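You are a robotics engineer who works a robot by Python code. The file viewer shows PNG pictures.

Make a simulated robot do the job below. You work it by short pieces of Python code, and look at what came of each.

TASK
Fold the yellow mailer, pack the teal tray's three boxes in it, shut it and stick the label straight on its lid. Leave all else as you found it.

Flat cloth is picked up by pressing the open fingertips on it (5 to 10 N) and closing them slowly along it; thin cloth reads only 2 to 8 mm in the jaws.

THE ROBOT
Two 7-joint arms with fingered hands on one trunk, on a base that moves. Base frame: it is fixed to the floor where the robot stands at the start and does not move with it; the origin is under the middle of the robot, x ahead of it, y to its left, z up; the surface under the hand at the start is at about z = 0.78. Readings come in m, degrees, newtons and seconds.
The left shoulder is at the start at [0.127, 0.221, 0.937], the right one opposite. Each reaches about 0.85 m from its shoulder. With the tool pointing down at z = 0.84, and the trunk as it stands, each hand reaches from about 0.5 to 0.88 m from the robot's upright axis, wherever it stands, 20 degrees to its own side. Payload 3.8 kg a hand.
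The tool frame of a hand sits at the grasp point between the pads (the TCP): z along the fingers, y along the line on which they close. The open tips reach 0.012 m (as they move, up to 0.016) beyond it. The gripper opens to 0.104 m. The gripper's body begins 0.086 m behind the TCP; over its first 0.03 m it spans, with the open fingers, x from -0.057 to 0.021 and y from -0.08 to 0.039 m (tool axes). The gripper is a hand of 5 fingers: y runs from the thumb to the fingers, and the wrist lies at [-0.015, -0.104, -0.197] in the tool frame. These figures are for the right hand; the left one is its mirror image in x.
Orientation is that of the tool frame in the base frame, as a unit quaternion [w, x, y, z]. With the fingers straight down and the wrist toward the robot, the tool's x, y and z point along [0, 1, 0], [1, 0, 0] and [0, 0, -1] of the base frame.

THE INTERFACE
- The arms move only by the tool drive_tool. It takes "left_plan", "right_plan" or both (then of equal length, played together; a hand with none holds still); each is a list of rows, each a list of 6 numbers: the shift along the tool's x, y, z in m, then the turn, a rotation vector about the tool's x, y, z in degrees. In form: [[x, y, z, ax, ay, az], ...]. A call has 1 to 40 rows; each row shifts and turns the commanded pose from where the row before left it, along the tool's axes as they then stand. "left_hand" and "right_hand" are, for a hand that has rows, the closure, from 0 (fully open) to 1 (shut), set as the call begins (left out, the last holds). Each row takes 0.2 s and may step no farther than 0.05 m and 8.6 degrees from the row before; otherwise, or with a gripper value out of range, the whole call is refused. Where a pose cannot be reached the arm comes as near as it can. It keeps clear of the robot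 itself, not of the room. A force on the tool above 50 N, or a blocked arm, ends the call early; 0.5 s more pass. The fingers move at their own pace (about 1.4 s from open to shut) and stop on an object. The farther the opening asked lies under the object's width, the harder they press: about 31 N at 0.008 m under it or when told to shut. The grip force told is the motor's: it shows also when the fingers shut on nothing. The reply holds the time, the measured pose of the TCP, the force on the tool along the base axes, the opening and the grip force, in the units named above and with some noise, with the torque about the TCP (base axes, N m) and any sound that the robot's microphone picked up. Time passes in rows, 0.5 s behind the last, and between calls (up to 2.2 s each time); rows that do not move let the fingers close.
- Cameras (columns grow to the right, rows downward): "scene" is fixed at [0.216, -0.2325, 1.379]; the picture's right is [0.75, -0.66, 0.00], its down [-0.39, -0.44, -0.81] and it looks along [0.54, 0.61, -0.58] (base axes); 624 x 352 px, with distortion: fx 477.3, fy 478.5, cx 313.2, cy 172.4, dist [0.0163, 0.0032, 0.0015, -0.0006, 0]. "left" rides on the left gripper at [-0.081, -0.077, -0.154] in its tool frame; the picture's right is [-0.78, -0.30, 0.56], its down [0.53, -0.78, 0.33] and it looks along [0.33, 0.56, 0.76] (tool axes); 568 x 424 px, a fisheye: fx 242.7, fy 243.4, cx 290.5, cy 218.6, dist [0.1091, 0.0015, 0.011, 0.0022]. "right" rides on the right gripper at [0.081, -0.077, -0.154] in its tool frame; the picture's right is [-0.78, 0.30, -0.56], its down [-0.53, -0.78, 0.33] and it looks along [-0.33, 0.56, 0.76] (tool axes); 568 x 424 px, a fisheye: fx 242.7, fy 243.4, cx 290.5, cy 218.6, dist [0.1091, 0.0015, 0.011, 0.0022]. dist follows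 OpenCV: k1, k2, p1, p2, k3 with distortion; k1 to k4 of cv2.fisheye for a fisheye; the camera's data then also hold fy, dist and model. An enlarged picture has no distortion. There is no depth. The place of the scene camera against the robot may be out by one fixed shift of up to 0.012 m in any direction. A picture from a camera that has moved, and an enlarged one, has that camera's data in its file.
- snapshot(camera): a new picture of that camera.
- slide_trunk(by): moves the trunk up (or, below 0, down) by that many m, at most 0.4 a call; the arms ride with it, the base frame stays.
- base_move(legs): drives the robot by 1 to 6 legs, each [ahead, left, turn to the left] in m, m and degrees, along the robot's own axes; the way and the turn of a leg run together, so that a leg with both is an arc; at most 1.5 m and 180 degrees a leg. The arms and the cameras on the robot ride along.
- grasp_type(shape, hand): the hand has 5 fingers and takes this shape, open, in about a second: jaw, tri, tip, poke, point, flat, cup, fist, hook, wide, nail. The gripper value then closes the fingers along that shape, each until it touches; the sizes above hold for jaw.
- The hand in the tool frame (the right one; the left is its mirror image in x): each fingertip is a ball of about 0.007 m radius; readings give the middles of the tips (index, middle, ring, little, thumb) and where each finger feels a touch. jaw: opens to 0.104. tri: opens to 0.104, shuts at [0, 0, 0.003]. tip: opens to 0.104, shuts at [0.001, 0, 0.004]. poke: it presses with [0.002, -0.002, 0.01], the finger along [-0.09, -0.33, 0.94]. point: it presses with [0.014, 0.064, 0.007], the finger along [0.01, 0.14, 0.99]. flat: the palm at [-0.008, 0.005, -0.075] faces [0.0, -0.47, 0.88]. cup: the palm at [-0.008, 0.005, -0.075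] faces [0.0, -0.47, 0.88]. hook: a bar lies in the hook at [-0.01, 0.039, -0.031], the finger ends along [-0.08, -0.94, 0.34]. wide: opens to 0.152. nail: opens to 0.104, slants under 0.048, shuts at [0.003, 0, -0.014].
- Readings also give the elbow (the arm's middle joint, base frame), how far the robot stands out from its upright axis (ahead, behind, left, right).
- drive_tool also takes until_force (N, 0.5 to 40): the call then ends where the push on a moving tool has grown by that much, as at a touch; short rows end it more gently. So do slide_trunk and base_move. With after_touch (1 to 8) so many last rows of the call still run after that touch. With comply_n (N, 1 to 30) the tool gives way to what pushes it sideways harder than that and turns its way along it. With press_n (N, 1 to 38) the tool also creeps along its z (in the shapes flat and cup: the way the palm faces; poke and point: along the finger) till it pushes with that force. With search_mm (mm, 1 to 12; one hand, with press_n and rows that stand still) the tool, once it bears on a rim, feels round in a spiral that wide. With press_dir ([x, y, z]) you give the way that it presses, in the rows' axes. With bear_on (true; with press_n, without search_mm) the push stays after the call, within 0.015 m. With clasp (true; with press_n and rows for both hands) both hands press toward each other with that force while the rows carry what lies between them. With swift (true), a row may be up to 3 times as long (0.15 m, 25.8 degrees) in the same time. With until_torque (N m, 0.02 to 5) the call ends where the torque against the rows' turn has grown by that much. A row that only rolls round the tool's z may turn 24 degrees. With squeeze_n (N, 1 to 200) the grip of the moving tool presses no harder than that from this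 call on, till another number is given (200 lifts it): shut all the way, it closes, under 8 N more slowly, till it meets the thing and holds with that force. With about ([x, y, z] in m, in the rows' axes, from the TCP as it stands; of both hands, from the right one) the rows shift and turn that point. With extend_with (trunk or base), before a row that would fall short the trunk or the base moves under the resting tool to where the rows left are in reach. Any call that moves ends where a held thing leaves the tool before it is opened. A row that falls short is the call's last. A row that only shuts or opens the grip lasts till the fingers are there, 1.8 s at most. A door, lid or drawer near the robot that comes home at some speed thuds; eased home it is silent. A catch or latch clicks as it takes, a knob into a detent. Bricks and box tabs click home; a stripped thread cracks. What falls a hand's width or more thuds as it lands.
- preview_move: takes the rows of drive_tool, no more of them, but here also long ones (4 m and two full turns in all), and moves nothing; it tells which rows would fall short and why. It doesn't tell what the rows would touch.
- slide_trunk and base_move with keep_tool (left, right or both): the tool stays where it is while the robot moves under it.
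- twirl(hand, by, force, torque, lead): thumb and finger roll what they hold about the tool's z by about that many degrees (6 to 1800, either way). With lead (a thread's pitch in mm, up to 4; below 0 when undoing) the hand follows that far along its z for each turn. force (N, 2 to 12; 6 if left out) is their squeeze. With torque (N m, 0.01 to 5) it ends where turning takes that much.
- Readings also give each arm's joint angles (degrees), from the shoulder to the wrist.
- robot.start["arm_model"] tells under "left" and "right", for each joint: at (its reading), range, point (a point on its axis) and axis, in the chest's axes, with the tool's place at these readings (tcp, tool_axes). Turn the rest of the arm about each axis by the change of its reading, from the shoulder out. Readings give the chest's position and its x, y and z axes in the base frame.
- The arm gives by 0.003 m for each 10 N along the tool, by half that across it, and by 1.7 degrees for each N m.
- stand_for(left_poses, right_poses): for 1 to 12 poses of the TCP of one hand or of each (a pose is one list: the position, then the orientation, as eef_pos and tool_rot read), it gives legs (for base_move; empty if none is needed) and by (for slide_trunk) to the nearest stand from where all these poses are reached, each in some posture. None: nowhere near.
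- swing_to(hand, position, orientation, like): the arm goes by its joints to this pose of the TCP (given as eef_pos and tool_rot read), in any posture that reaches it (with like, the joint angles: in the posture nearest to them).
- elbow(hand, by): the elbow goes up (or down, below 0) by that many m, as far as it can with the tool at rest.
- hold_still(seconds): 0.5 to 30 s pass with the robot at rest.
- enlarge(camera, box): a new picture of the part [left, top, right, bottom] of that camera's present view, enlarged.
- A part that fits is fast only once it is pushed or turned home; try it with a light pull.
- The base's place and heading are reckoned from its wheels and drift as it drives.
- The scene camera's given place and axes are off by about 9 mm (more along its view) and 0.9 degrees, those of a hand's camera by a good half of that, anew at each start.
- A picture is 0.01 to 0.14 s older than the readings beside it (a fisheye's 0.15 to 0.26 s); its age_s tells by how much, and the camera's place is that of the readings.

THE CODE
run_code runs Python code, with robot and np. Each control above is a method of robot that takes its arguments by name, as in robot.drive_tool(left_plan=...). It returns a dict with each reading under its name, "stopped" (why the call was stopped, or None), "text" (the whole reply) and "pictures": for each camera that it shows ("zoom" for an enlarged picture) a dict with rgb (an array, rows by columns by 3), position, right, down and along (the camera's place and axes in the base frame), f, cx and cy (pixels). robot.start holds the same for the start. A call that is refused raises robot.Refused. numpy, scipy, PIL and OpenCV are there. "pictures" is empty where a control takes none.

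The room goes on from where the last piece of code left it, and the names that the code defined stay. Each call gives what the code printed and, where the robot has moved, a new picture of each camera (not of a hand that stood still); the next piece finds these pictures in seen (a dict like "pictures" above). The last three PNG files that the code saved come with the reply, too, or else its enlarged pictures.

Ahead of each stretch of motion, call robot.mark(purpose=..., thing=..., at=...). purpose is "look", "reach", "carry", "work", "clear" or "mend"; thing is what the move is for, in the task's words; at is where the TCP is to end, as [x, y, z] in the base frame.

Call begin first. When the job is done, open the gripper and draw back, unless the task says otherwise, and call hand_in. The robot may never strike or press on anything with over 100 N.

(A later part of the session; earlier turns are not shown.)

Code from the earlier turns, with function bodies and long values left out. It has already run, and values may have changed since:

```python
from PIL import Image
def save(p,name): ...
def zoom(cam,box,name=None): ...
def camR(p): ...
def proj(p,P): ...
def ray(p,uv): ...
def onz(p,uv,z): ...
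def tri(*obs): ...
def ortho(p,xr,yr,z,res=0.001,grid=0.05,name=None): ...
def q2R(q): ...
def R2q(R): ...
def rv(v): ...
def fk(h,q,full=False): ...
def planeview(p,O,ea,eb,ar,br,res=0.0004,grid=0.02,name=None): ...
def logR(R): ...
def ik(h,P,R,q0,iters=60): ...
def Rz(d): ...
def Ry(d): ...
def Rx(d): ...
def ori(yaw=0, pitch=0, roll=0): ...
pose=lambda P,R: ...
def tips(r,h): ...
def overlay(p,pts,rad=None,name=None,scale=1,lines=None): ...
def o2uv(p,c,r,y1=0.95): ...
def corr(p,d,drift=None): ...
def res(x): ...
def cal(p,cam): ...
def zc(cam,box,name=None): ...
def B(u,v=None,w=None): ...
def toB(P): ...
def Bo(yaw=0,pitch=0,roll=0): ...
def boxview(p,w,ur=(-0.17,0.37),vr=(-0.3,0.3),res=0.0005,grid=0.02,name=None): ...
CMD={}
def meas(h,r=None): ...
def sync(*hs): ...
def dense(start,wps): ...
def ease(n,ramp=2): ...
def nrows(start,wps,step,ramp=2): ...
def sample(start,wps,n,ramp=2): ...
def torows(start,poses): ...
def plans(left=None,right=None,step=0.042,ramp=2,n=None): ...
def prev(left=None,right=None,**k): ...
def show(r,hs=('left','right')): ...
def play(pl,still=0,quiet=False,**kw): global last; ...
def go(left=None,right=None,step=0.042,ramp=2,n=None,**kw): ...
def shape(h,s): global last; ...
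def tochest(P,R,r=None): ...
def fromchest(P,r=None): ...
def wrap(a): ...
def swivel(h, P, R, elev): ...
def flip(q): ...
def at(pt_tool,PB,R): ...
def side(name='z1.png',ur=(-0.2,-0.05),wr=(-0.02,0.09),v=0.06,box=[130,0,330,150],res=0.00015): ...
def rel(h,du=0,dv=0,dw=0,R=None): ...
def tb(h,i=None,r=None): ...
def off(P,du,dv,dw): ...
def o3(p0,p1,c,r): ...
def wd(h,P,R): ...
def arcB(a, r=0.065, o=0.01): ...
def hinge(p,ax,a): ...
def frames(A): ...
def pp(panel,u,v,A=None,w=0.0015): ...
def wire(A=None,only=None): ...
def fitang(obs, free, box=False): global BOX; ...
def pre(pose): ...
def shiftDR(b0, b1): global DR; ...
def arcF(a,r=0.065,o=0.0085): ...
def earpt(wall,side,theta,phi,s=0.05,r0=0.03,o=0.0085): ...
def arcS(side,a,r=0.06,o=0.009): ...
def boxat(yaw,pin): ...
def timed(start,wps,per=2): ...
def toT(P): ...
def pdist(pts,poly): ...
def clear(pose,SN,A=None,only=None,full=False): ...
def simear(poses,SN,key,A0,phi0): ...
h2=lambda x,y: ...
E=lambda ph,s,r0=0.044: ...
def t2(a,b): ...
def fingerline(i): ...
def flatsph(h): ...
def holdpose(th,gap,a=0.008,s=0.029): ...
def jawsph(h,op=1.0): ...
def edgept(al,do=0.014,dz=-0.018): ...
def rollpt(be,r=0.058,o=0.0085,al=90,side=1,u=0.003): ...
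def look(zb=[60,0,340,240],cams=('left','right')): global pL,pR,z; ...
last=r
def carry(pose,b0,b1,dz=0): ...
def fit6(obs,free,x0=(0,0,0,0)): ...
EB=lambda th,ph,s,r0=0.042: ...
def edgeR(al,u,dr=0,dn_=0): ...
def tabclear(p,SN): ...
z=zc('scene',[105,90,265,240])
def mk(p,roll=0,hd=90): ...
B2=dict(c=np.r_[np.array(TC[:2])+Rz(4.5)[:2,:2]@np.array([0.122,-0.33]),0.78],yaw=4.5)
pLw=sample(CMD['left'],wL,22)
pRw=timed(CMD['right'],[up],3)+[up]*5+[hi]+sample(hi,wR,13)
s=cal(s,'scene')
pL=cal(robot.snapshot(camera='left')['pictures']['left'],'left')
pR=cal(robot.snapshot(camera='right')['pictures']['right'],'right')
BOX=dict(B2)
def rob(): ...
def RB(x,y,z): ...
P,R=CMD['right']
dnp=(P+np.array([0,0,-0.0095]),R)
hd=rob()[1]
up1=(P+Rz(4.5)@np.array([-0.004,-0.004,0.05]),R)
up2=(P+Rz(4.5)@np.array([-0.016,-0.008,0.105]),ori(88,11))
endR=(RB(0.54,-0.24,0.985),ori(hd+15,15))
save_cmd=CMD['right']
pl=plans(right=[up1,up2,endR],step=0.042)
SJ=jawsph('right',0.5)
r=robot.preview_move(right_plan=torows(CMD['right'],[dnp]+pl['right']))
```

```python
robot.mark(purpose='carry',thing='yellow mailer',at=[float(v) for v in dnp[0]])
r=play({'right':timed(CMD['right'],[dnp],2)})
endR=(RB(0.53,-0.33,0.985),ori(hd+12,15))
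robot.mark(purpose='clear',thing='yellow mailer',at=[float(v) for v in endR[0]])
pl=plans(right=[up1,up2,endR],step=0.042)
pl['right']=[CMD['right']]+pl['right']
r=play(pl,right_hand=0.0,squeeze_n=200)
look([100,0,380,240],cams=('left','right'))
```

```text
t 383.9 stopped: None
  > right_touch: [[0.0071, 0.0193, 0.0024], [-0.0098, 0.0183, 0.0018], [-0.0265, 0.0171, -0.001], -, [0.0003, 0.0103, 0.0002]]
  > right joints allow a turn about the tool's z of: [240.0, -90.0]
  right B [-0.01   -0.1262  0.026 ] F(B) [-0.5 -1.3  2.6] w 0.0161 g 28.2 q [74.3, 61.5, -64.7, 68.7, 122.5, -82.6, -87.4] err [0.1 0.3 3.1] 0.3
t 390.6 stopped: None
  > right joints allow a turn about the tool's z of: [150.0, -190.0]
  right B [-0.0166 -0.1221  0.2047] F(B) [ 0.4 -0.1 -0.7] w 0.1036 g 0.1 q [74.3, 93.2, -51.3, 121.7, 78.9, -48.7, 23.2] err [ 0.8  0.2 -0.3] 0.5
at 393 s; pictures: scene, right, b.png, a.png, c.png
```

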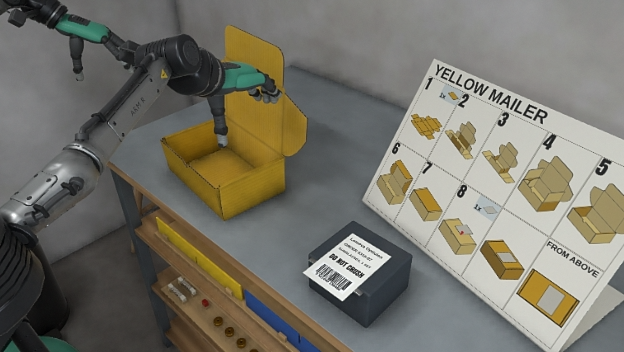

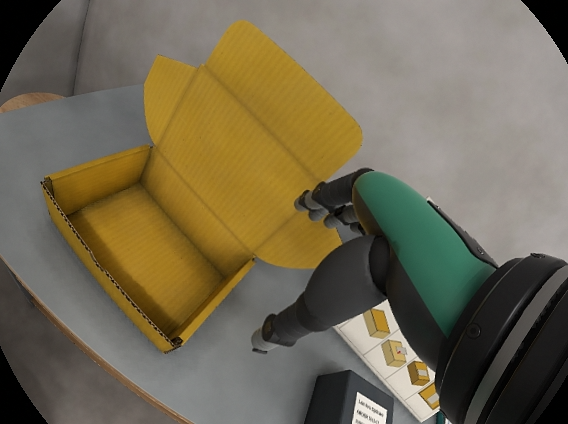

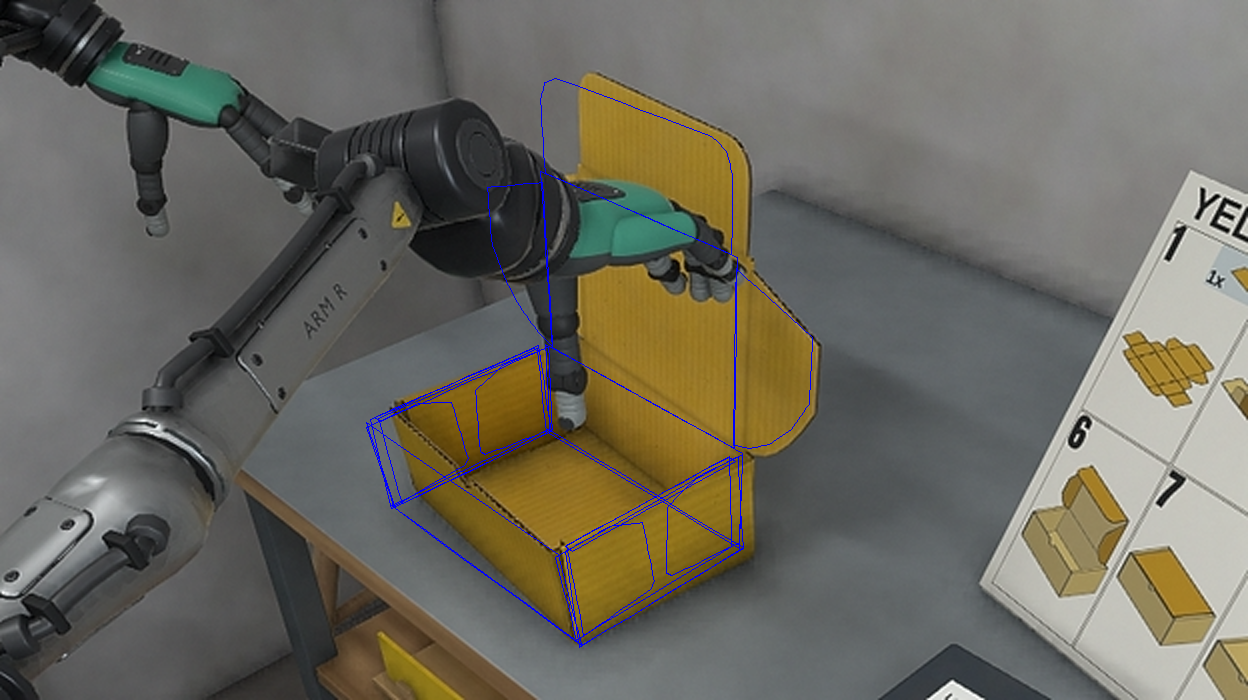

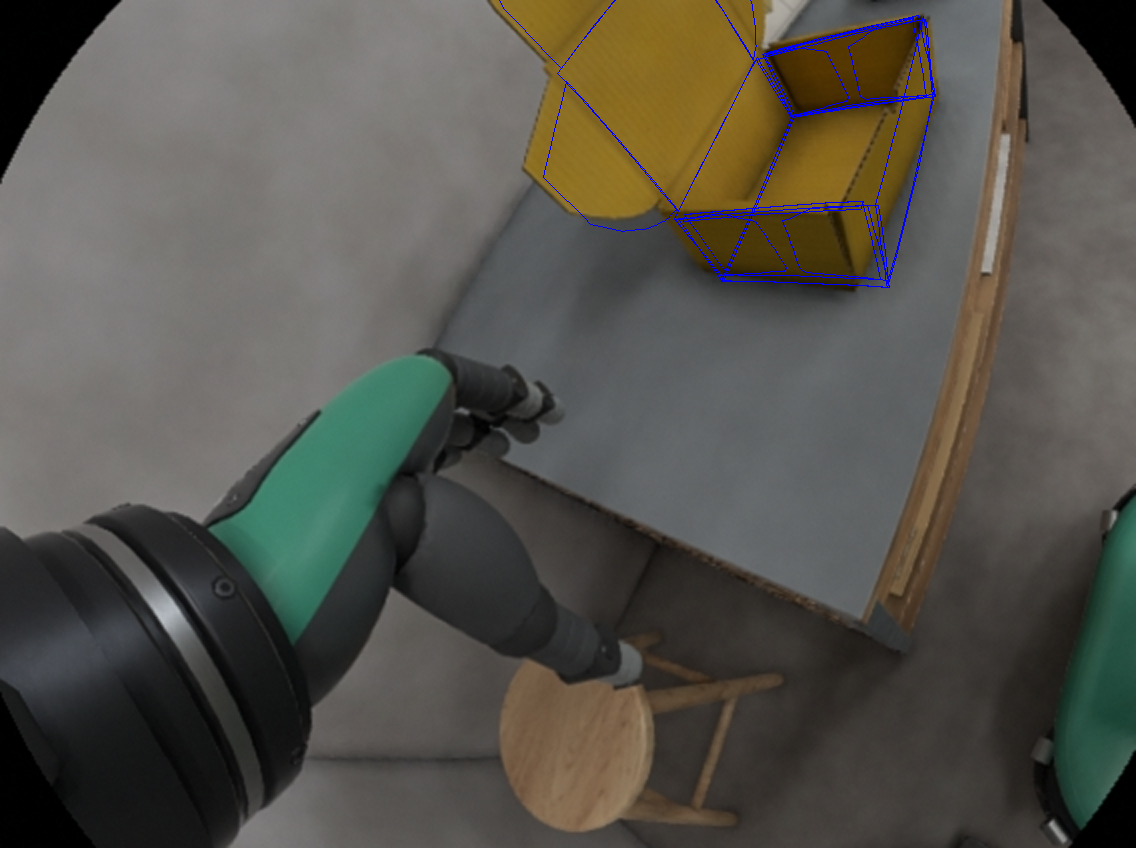

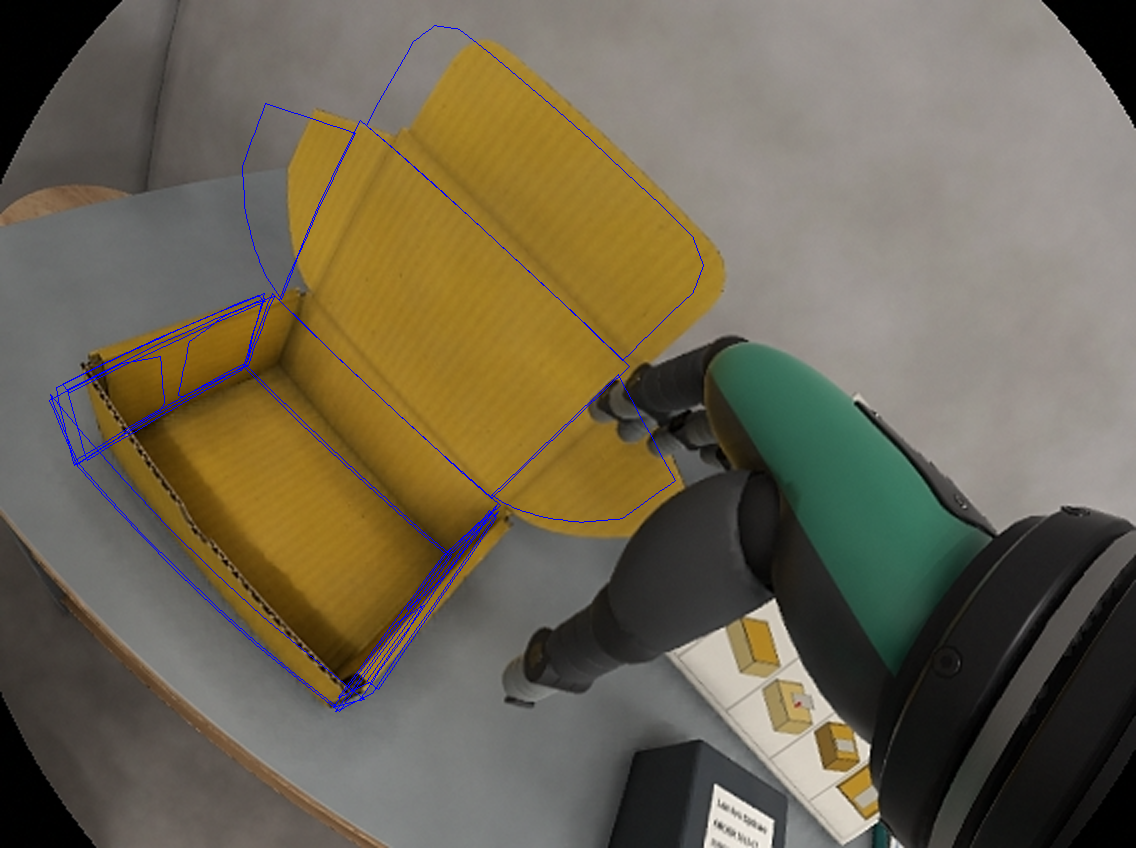

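```python
obs=[(z,h2(395,405),'F',-149,110),(z,h2(752,460),'Bk',149,-110),(z,h2(558,549),'F',-149,-110),
(pR,h2(83,366),'F',-149,110),(pR,h2(303,292),'Bk',149,110),(pR,h2(510,516),'Bk',149,-110),(pR,h2(405,130),'lid',288,102),(pR,h2(316,108),'dL',257,170),
(pL,h2(830,208),'F',-149,110),(pL,h2(662,208),'Bk',149,110),(pL,h2(925,18),'F',-149,-110),(pL,h2(545,70),'lid',288,102),(pL,h2(523,166),'dL',257,170)]
fitang(obs,['F','Bk','lid','dL'],box=True)
print(BOX)
look([100,0,380,240],cams=('left','right'))
```

```text
{'F': 83.4, 'Bk': 87.9, 'lid': -4.3, 'dL': 1.1} [15.0912 -2.709  -6.1222] res mm [1.7 1.  2.1 3.1 2.2 1.3 2.3 3.7 2.9 2.5 3.4 1.5 3.6]
{'c': array([0.6268, 0.4989, 0.78  ]), 'yaw': np.float64(-1.622217465439614)}
at 396 s; pictures: b.png, a.png, c.png
```

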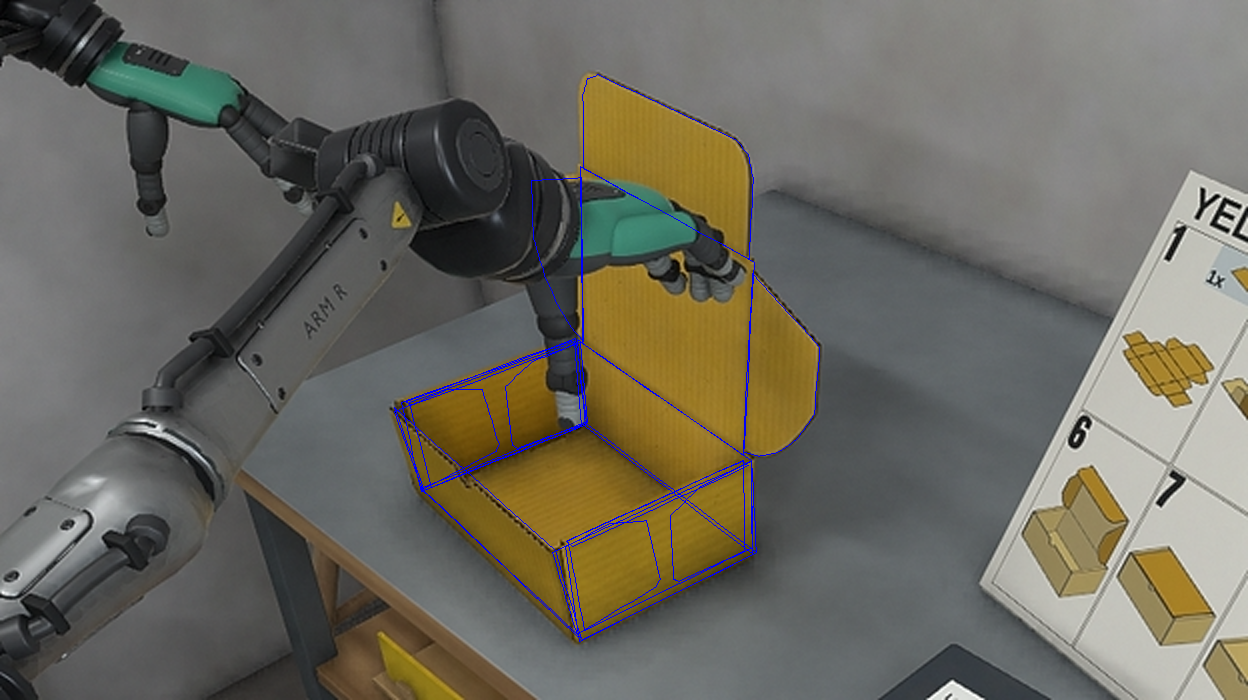

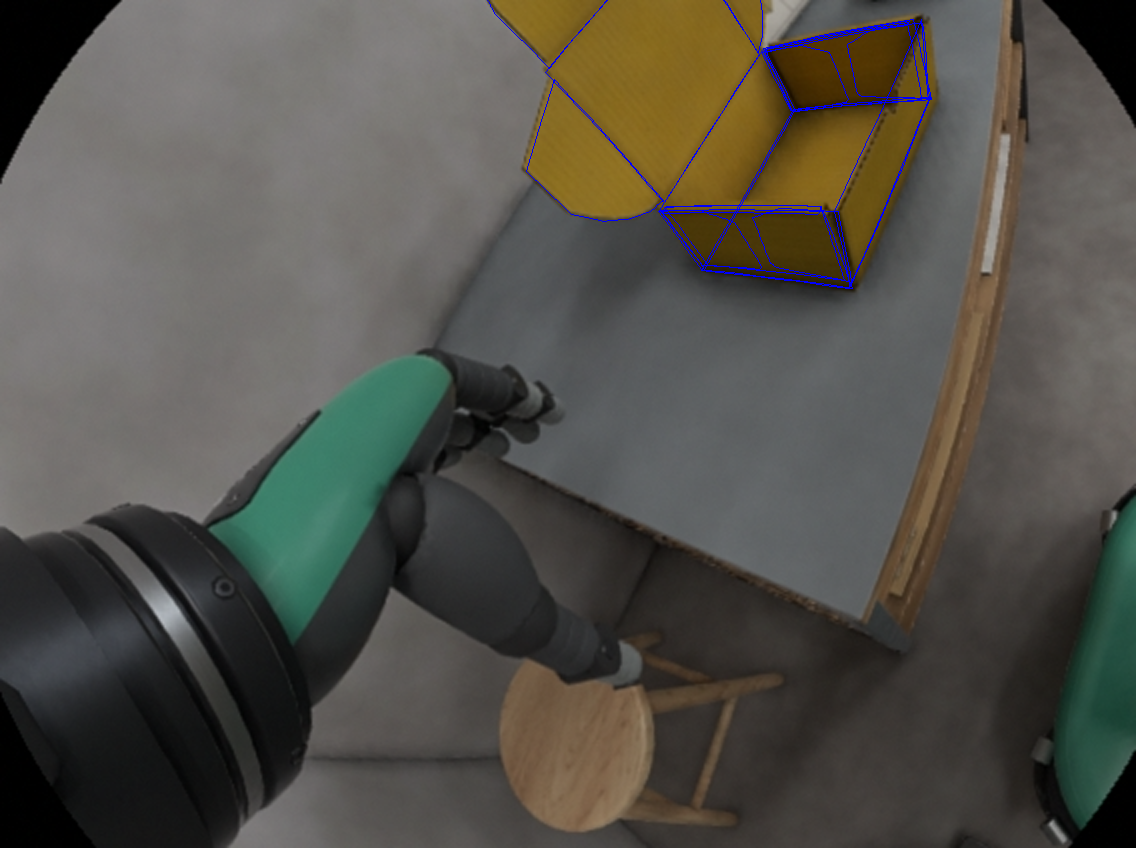

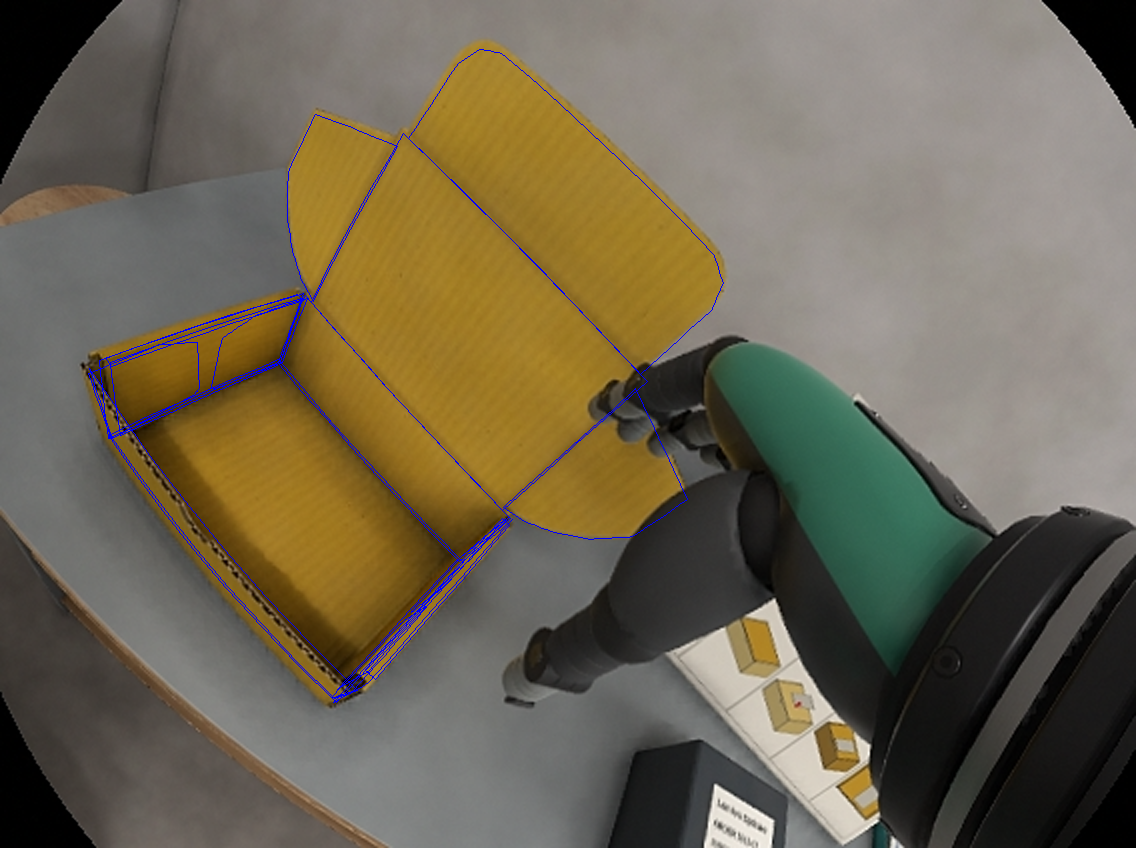

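```python
PICopen=(z,pL,pR); BOXopen=dict(BOX)
print(onz(pR,h2(880,832),0.80),onz(pR,h2(880,832),0.83),onz(pR,h2(843,842),0.78))
q=zc('right',[330,280,520,422],'a.png')
s=zc('scene',[290,200,430,340],'b.png'); PIClabel_scene=s
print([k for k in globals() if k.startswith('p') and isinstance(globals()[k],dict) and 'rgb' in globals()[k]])
```

```text
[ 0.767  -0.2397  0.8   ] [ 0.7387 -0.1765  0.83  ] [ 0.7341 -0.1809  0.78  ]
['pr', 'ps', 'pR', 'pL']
at 399 s; pictures: a.png, b.png
```

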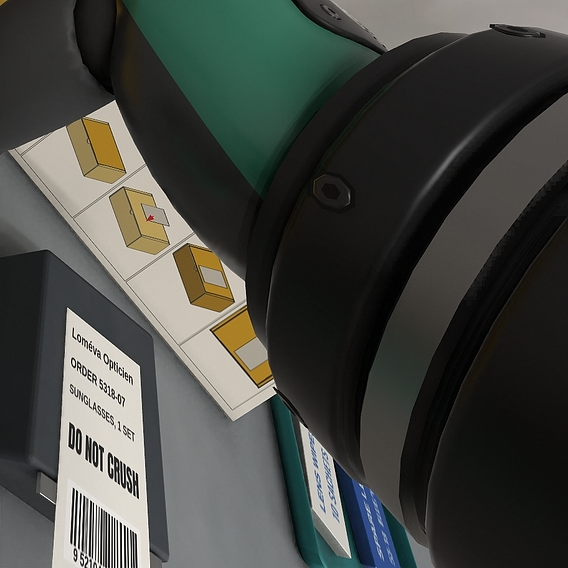

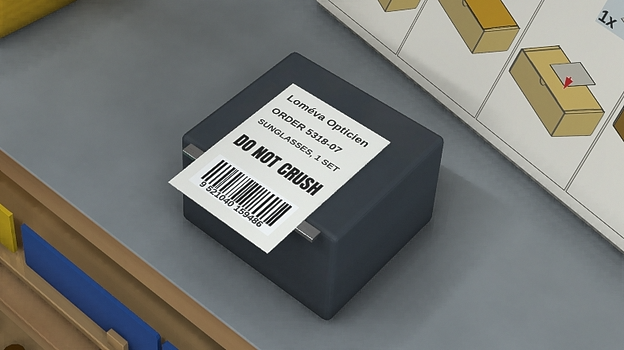

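```python
for uv in [(273,400),(305,555),(320,567),(415,565),(345,557),(300,420)]:
    print(uv,onz(q,uv,0.80),onz(q,uv,0.82))
# label corners
print(tri((q,(67,307)),(s,(291,84))),tri((q,(138,358)),(s,(390,143))))
print(tri((q,(47,250)),(s,(296,52))),tri((q,(152,335)),(s,(443,138))))
PIClabel_R=q
```

```text
(273, 400) [ 0.7699 -0.2273  0.8   ] [ 0.7508 -0.186   0.82  ]
(305, 555) [ 0.6646 -0.2284  0.8   ] [ 0.6523 -0.187   0.82  ]
(320, 567) [ 0.6662 -0.2503  0.8   ] [ 0.6537 -0.2075  0.82  ]
(415, 565) [ 0.7439 -0.4543  0.8   ] [ 0.7264 -0.3984  0.82  ]
(345, 557) [ 0.6913 -0.3016  0.8   ] [ 0.6773 -0.2556  0.82  ]
(300, 420) [ 0.7769 -0.2765  0.8   ] [ 0.7573 -0.232   0.82  ]
(array([0.6414, 0.1459, 0.8572]), [0.0, 0.0]) (array([0.6507, 0.0707, 0.8562]), [0.0011, 0.0011])
(array([0.6677, 0.1674, 0.8538]), [0.0009, 0.0009]) (array([0.6764, 0.0517, 0.8557]), [0.0003, 0.0003])
at 399 s; pictures: none, as the robot has not moved
```

```python
o,hd=rob()
tgt=np.array([0.087,-0.20,0])
d=(tgt-o)@Rz(hd); print(d)
robot.mark(purpose='reach',thing="teal tray's boxes",at=[float(v) for v in CMD['right'][0]+tgt-o])
last=robot.base_move(legs=[[float(d[0]),float(d[1]),0.0]])
sync('left','right'); show(last); print(rob())
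pL=cal(robot.snapshot(camera='left')['pictures']['left'],'left'); overlay(pL,[],name='a.png',scale=2)
pR=cal(robot.snapshot(camera='right')['pictures']['right'],'right'); overlay(pR,[],name='c.png',scale=2)
```

```text
[-0.0443 -0.8531  0.    ]
t 404.2 stopped: None
  left B [-0.0158 -0.5085  0.151 ] F(B) [-0.3 -0.  -0.2] w 0.0947 g 0.0 q [58.5, 51.1, -33.6, 119.6, 66.2, -75.9, 8.6] err [0. 0. 0.] 0.0
  right B [ 0.0438 -0.9749  0.2057] F(B) [0.8 0.1 0.9] w 0.1036 g 0.1 q [74.3, 93.3, -51.3, 121.7, 79.1, -48.7, 23.0] err [0. 0. 0.] 0.0
(array([ 0.0877, -0.1939,  0.    ]), 5.1)
at 405 s; pictures: scene, right, left, a.png, c.png
```

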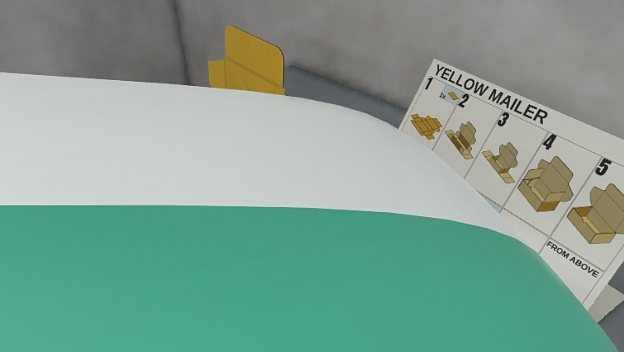

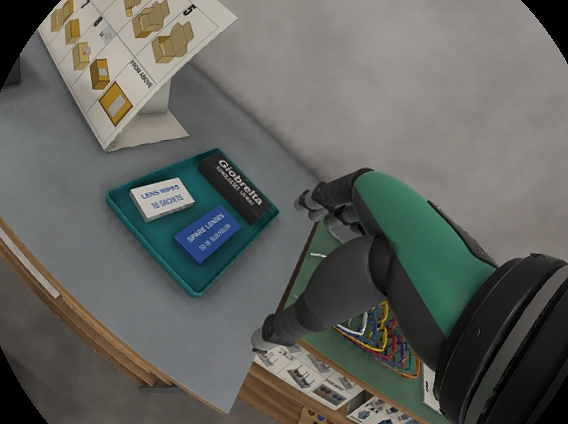

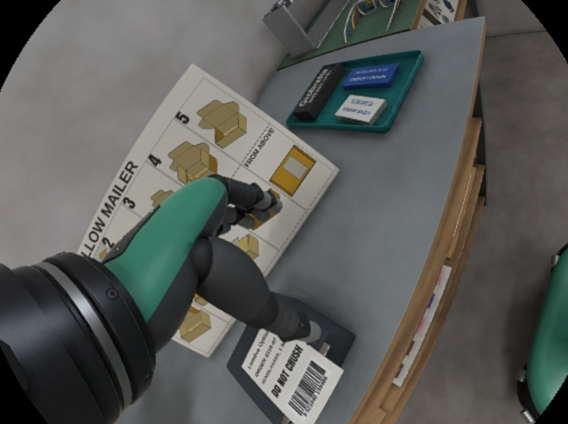

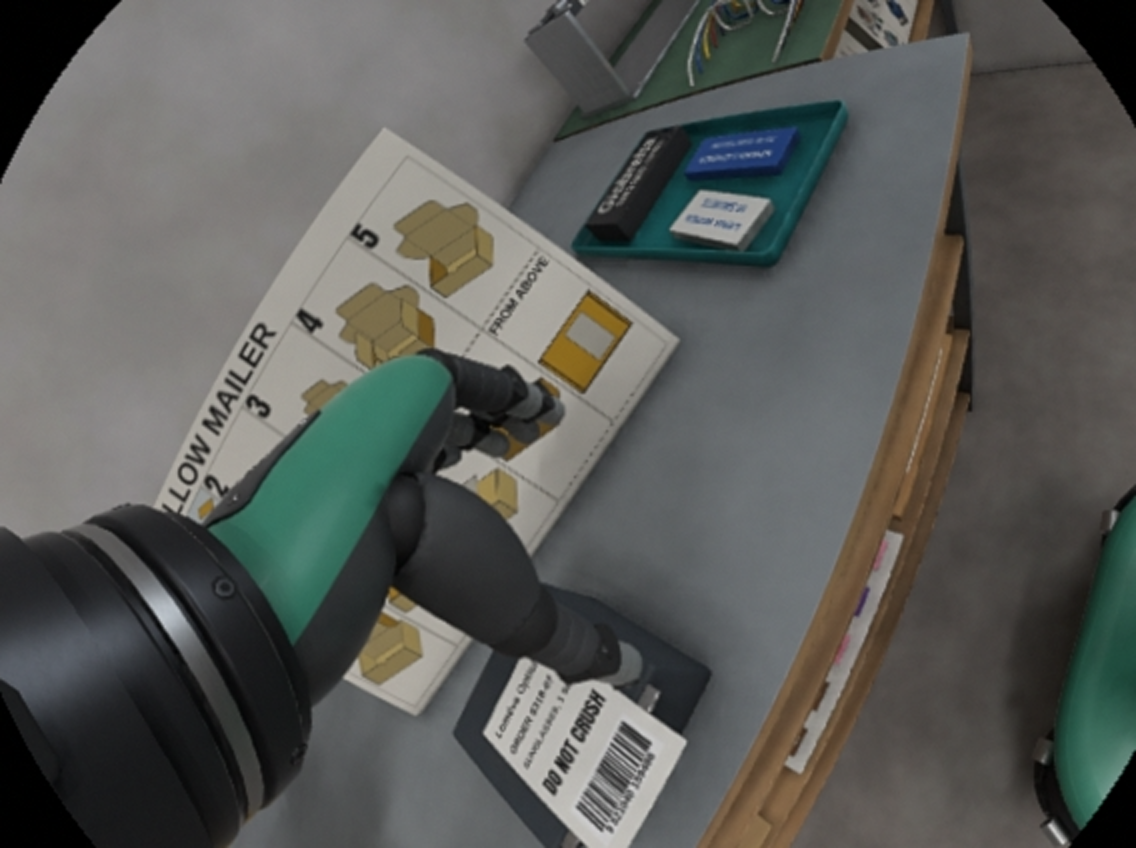

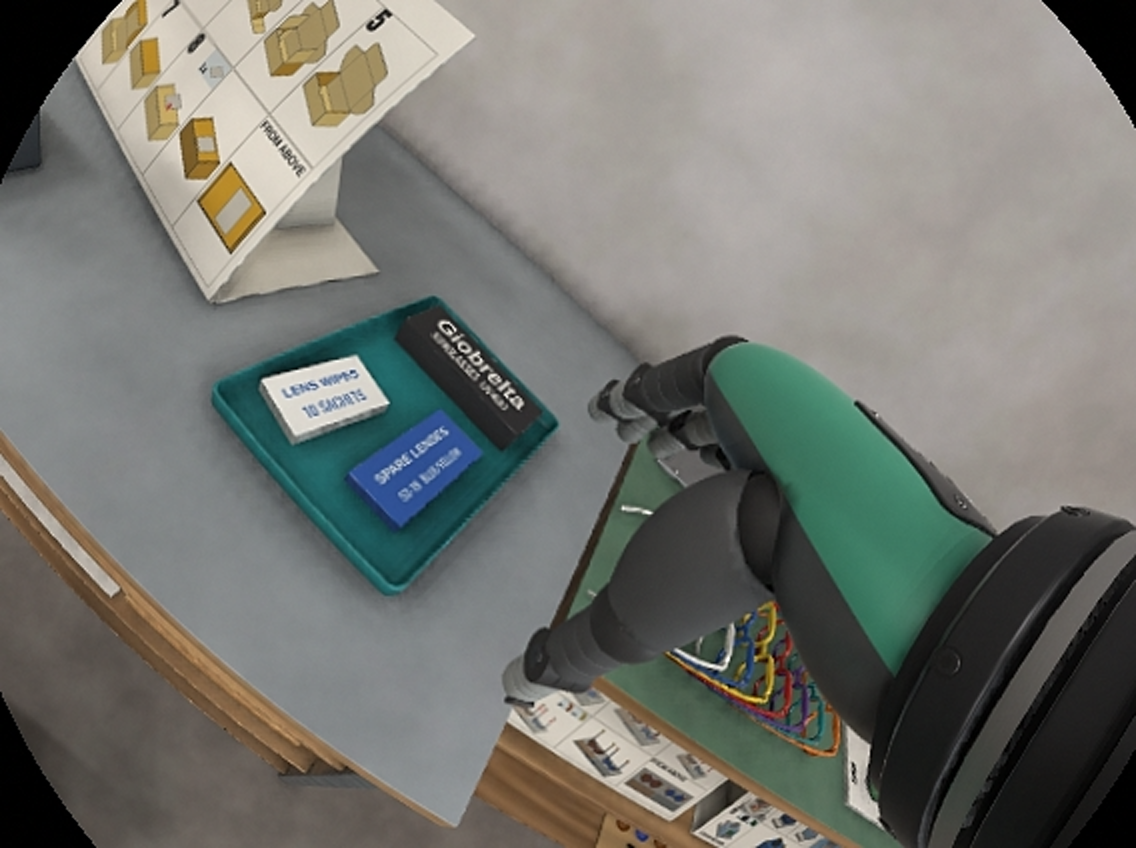

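```python
tR=zc('right',[100,135,290,305]); overlay(tR,[],name='c.png',scale=2)
tL=zc('left',[280,30,430,150]); overlay(tL,[],name='a.png',scale=2)
print(tR['rgb'].shape,tL['rgb'].shape)
```

```text
(568, 568, 3) (568, 568, 3)
at 408 s; pictures: c.png, a.png
```

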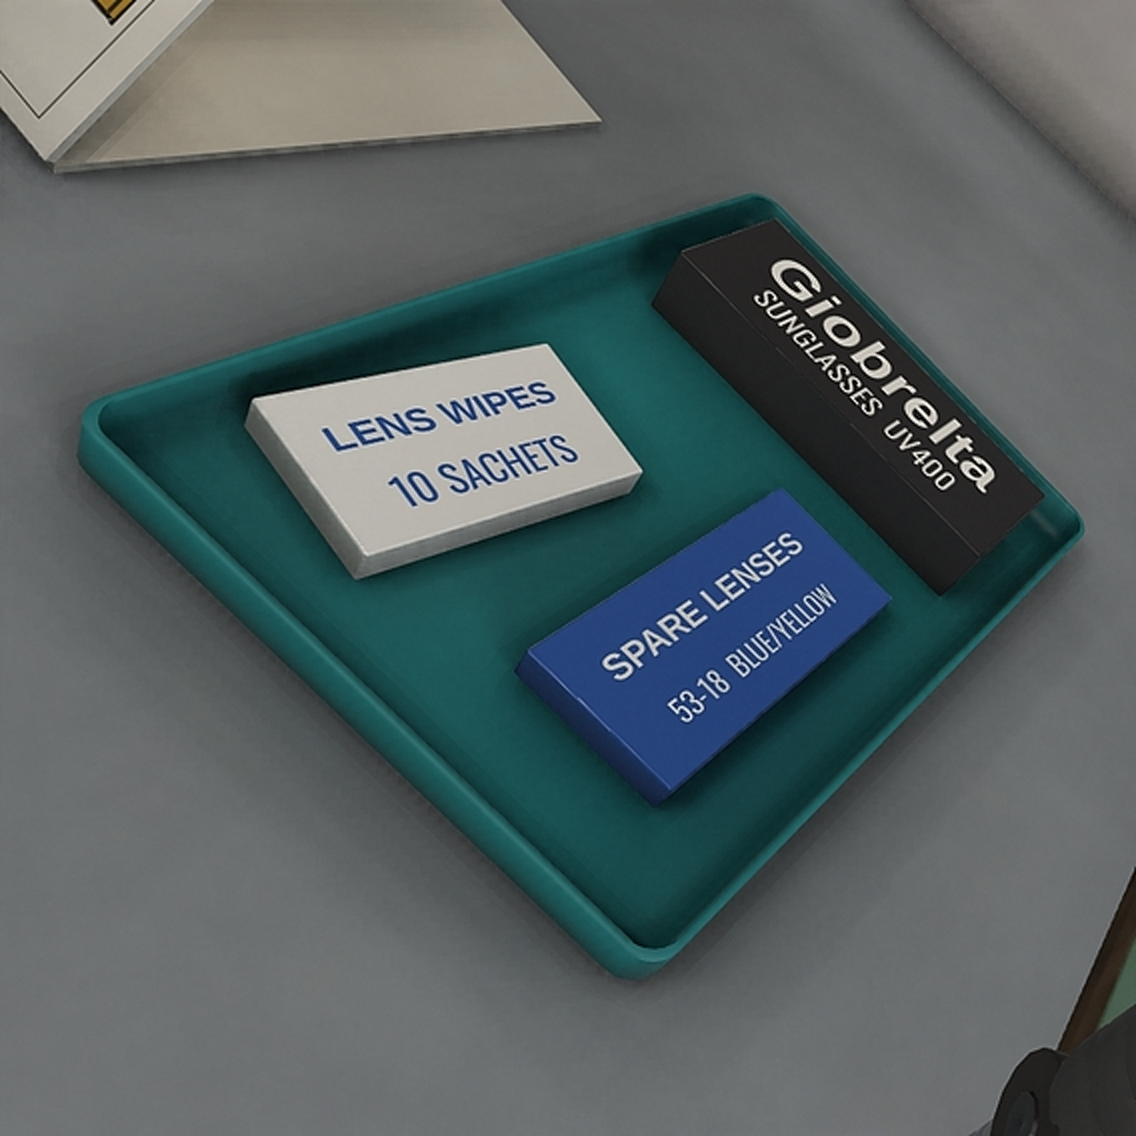

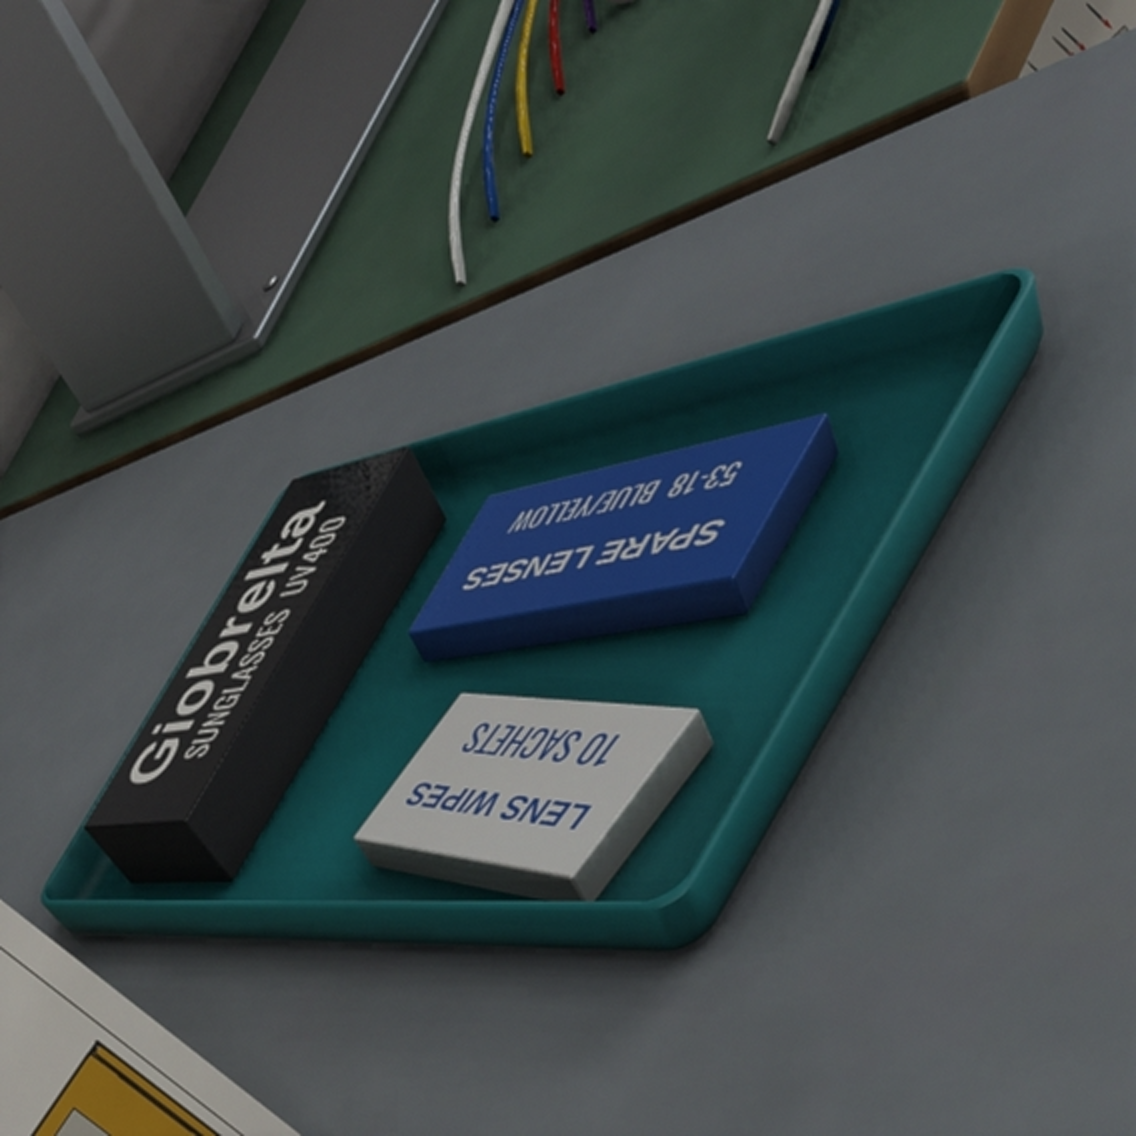

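```python
pk={'white':[((254,398),(575,879)),((548,345),(355,840)),((642,472),(462,693)),((365,554),(698,709)),((357,578),(712,745)),((245,425),(594,899))],
'blue':[((524,652),(734,577)),((781,489),(411,634)),((892,599),(487,495)),((670,790),(826,415)),((515,673),(748,613)),((656,807),(837,455))],
'black':[((682,252),(187,821)),((774,219),(86,829)),((1046,497),(293,482)),((978,557),(409,447)),((652,302),(234,881)),((941,596),(445,519))]}
IT={}
for k,v in pk.items():
    X=[]
    for a,b in v:
        x,e=tri((tR,h2(*a)),(tL,h2(*b))); X.append(x); print(k,x,e[0])
    X=np.array(X); c=X[:4].mean(0); e1=(X[1]-X[0]+X[2]-X[3])/2; e2=(X[0]-X[3]+X[1]-X[2])/2
    IT[k]=dict(c=c,a=np.linalg.norm(e1),b=np.linalg.norm(e2),yaw=np.degrees(np.arctan2(e1[1],e1[0])),yaw2=np.degrees(np.arctan2(e2[1],e2[0]))-90,h=c[2]-X[4:,2].mean())
    print(IT[k])
print('tray',tri((tR,h2(92,408)),(tL,h2(683,903))),tri((tR,h2(645,960)),(tL,h2(1025,272))),tri((tR,h2(758,195)),(tL,h2(44,897))),onz(tR,h2(1084,525),0.80))
print('sheet',tri((pR,h2(213,303)),(pL,h2(680,342))),tri((pR,h2(475,37)),(pL,h2(385,128))),onz(pR,h2(380,272),0.78),onz(pL,h2(418,715),0.78))
print('table corner',tri((pR,h2(455,826)),(pL,h2(968,35))))
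print('jig post',onz(pL,h2(590,115),0.79),onz(pL,h2(635,95),0.79))
```

```text
white [ 0.7072 -0.2661  0.7967] 0.001
white [ 0.7954 -0.2849  0.7957] 0.0005
white [ 0.7831 -0.3378  0.7968] 0.0002
white [ 0.6958 -0.3187  0.7976] 0.0002
white [ 0.6965 -0.3189  0.7848] 0.0004
white [ 0.7056 -0.2672  0.7872] 0.0007
{'c': array([ 0.7454, -0.3019,  0.7967]), 'a': np.float64(0.08977089843503312), 'b': np.float64(0.05411797634613736), 'yaw': np.float64(-12.18951038523401), 'yaw2': np.float64(-12.569638885666137), 'h': np.float64(0.01068201206158692)}
blue [ 0.7068 -0.3643  0.7972] 0.0
blue [ 0.8219 -0.3686  0.7958] 0.0006
blue [ 0.8208 -0.4239  0.7967] 0.0
blue [ 0.7062 -0.4198  0.7966] 0.0002
blue [ 0.7075 -0.3651  0.7846] 0.0004
blue [ 0.7067 -0.4201  0.7841] 0.0004
{'c': array([ 0.7639, -0.3941,  0.7966]), 'a': np.float64(0.11491579617258768), 'b': np.float64(0.055394686496681694), 'yaw': np.float64(-2.0597379188836444), 'yaw2': np.float64(-0.8947212390144159), 'h': np.float64(0.012238705755094559)}
black [ 0.8558 -0.2813  0.8133] 0.0007
black [ 0.9106 -0.2824  0.8126] 0.0006
black [ 0.9076 -0.4376  0.812 ] 0.0006
black [ 0.851  -0.4351  0.8129] 0.0001
black [ 0.8554 -0.2809  0.7849] 0.0012
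black [ 0.852  -0.4357  0.7841] 0.0004
{'c': array([ 0.8813, -0.3591,  0.8127]), 'a': np.float64(0.05575371145612517), 'b': np.float64(0.15452217741450758), 'yaw': np.float64(-1.8571520959339343), 'yaw2': np.float64(-1.4388561789780425), 'h': np.float64(0.02824502032062537)}
tray (array([ 0.6718, -0.2556,  0.7996]), [0.0026, 0.0026]) (array([ 0.665 , -0.4471,  0.8008]), [0.0008, 0.0008]) (array([ 0.9322, -0.2634,  0.8002]), [0.0001, 0.0001]) [ 0.9295 -0.4578  0.8   ]
sheet (array([ 0.7293, -0.1716,  0.7811]), [0.0013, 0.0013]) (array([ 0.8734, -0.1926,  1.0445]), [0.0, 0.0]) [ 0.9203 -0.1965  0.78  ] [0.7925 0.2482 0.78  ]
table corner (array([ 0.5746, -0.5763,  0.7781]), [0.0005, 0.0005])
jig post [ 1.1329 -0.565   0.79  ] [ 1.0374 -0.5827  0.79  ]
at 408 s; pictures: none, as the robot has not moved
```

```python
im1=ortho(tR,(0.64,0.96),(-0.48,-0.22),0.80,res=0.0005,grid=0.02)
im2=ortho(tL,(0.64,0.96),(-0.48,-0.22),0.80,res=0.0005,grid=0.02)
Image.fromarray(np.hstack([im1,im2])).save('a.png')
ZF=0.7843
Rw=ori(-12.4,0); Pw=np.array([0.7454,-0.3019,ZF+0.014])
hovL=(Pw+np.array([0,0,0.045]),Rw)
via=(np.array([0.655,-0.21,0.905]),ori(-20,4))
pl=plans(left=[via,(Pw+np.array([-0.012,0.004,0.075]),Rw),hovL]); print([wd('left',*p) for p in pl['left']])
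print(robot.preview_move(left_plan=torows(CMD['left'],pl['left']+[(Pw,Rw)]))['text'])
for rl in (0,-8,8):
    Rb=ori(88.5,0,rl); Pb=np.array([0.760,-0.391,ZF+0.0165]); print(rl,wd('right',Pb,Rb),Rb@np.array([-0.015,-0.104,-0.197]))
print(last['left_fingertips'],CMD['left'])
```

```text
[0.365, 0.365, 0.374, 0.392, 0.417, 0.447, 0.484, 0.526, 0.569, 0.586, 0.591]
every row is in reach
left fingertips at the last pose, as now bent (base frame): [[0.8, -0.32, 0.796], [0.805, -0.304, 0.795], [0.808, -0.287, 0.799], [0.809, -0.272, 0.818], [0.687, -0.289, 0.798]]
0 0.607 [ 0.0123 -0.1044  0.197 ]
-8 0.58 [-0.0153 -0.1036  0.1972]
8 0.635 [ 0.0395 -0.1051  0.193 ]
[[-0.0061, 0.058, 0.0029], [0.0108, 0.0585, 0.0042], [0.0276, 0.0586, 0.0002], [0.043, 0.056, -0.0186], [0.0, -0.0588, 0.0013]] (array([ 0.5966, -0.009 ,  0.931 ]), array([[ 0.5846,  0.804 ,  0.1084],
       [ 0.8107, -0.584 , -0.041 ],
       [ 0.0303,  0.1119, -0.9933]]))
at 411 s; pictures: scene, a.png
```

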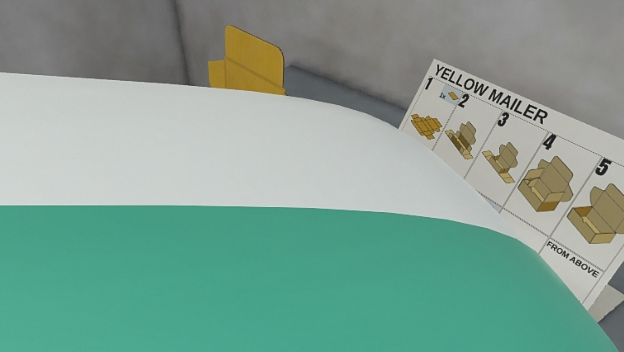

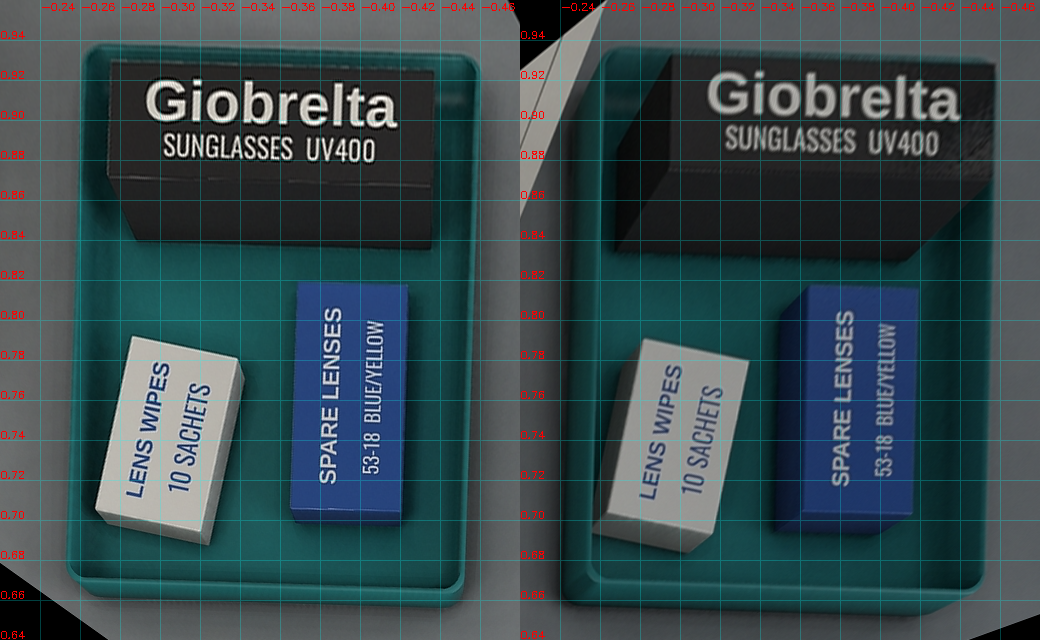

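```python
Pw=np.array([0.7454,-0.3019,ZF+0.0135])+Rw@np.array([-0.004,0,0])
hovL=(Pw+np.array([0,0,0.035]),Rw)
robot.mark(purpose='reach',thing='white box (lens wipes)',at=[float(v) for v in Pw])
r=go(left=[via,(Pw+np.array([-0.012,0.004,0.07]),Rw),hovL],left_hand=0.0)
print(r['left_fingertips'],meas('left')[0]-hovL[0])
def cub(it):
    c=it['c']; Rr=Rz(it['yaw']); T=[c+Rr@np.array([sa*it['a']/2,sb*it['b']/2,0]) for sa,sb in ((-1,1),(1,1),(1,-1),(-1,-1),(-1,1))]
    return [T]+[[t,t-np.array([0,0,it['h']])] for t in T[:4]]
IT['white'].update(h=0.0125,yaw=-12.4); IT['blue'].update(h=0.0125,yaw=-1.5); IT['black'].update(h=0.0285,yaw=-1.6)
def itl(): return sum([cub(v) for v in IT.values()],[])
def under(h,z):
    return [np.array([t[0],t[1],z]) for t in tips(last,h)]
qL=zc('left',[210,150,400,370]); overlay(qL,under('left',0.7967),name='a.png',scale=2,lines=itl(),rad=0.007)
qR=zc('right',[100,135,290,305]); overlay(qR,under('left',0.7967),name='c.png',scale=2,lines=itl(),rad=0.007)
```

```text
t 413.7 stopped: None
  > left joints allow a turn about the tool's z of: [50.0, -20.0]
  left B [ 0.1411 -0.8009  0.0533] F(B) [ 0.2 -0.5 -0.3] w 0.0947 g 0.0 q [90.2, -11.9, -78.4, 46.3, 46.7, -63.8, 44.6] err [0.7 0.1 0.5] 0.2
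[[-0.0061, 0.058, 0.0029], [0.0108, 0.0585, 0.0042], [0.0276, 0.0586, 0.0002], [0.0416, 0.0562, -0.0191], [0.0, -0.0588, 0.0013]] [0.0007 0.0001 0.0005]
at 415 s; pictures: scene, left, a.png, c.png
```

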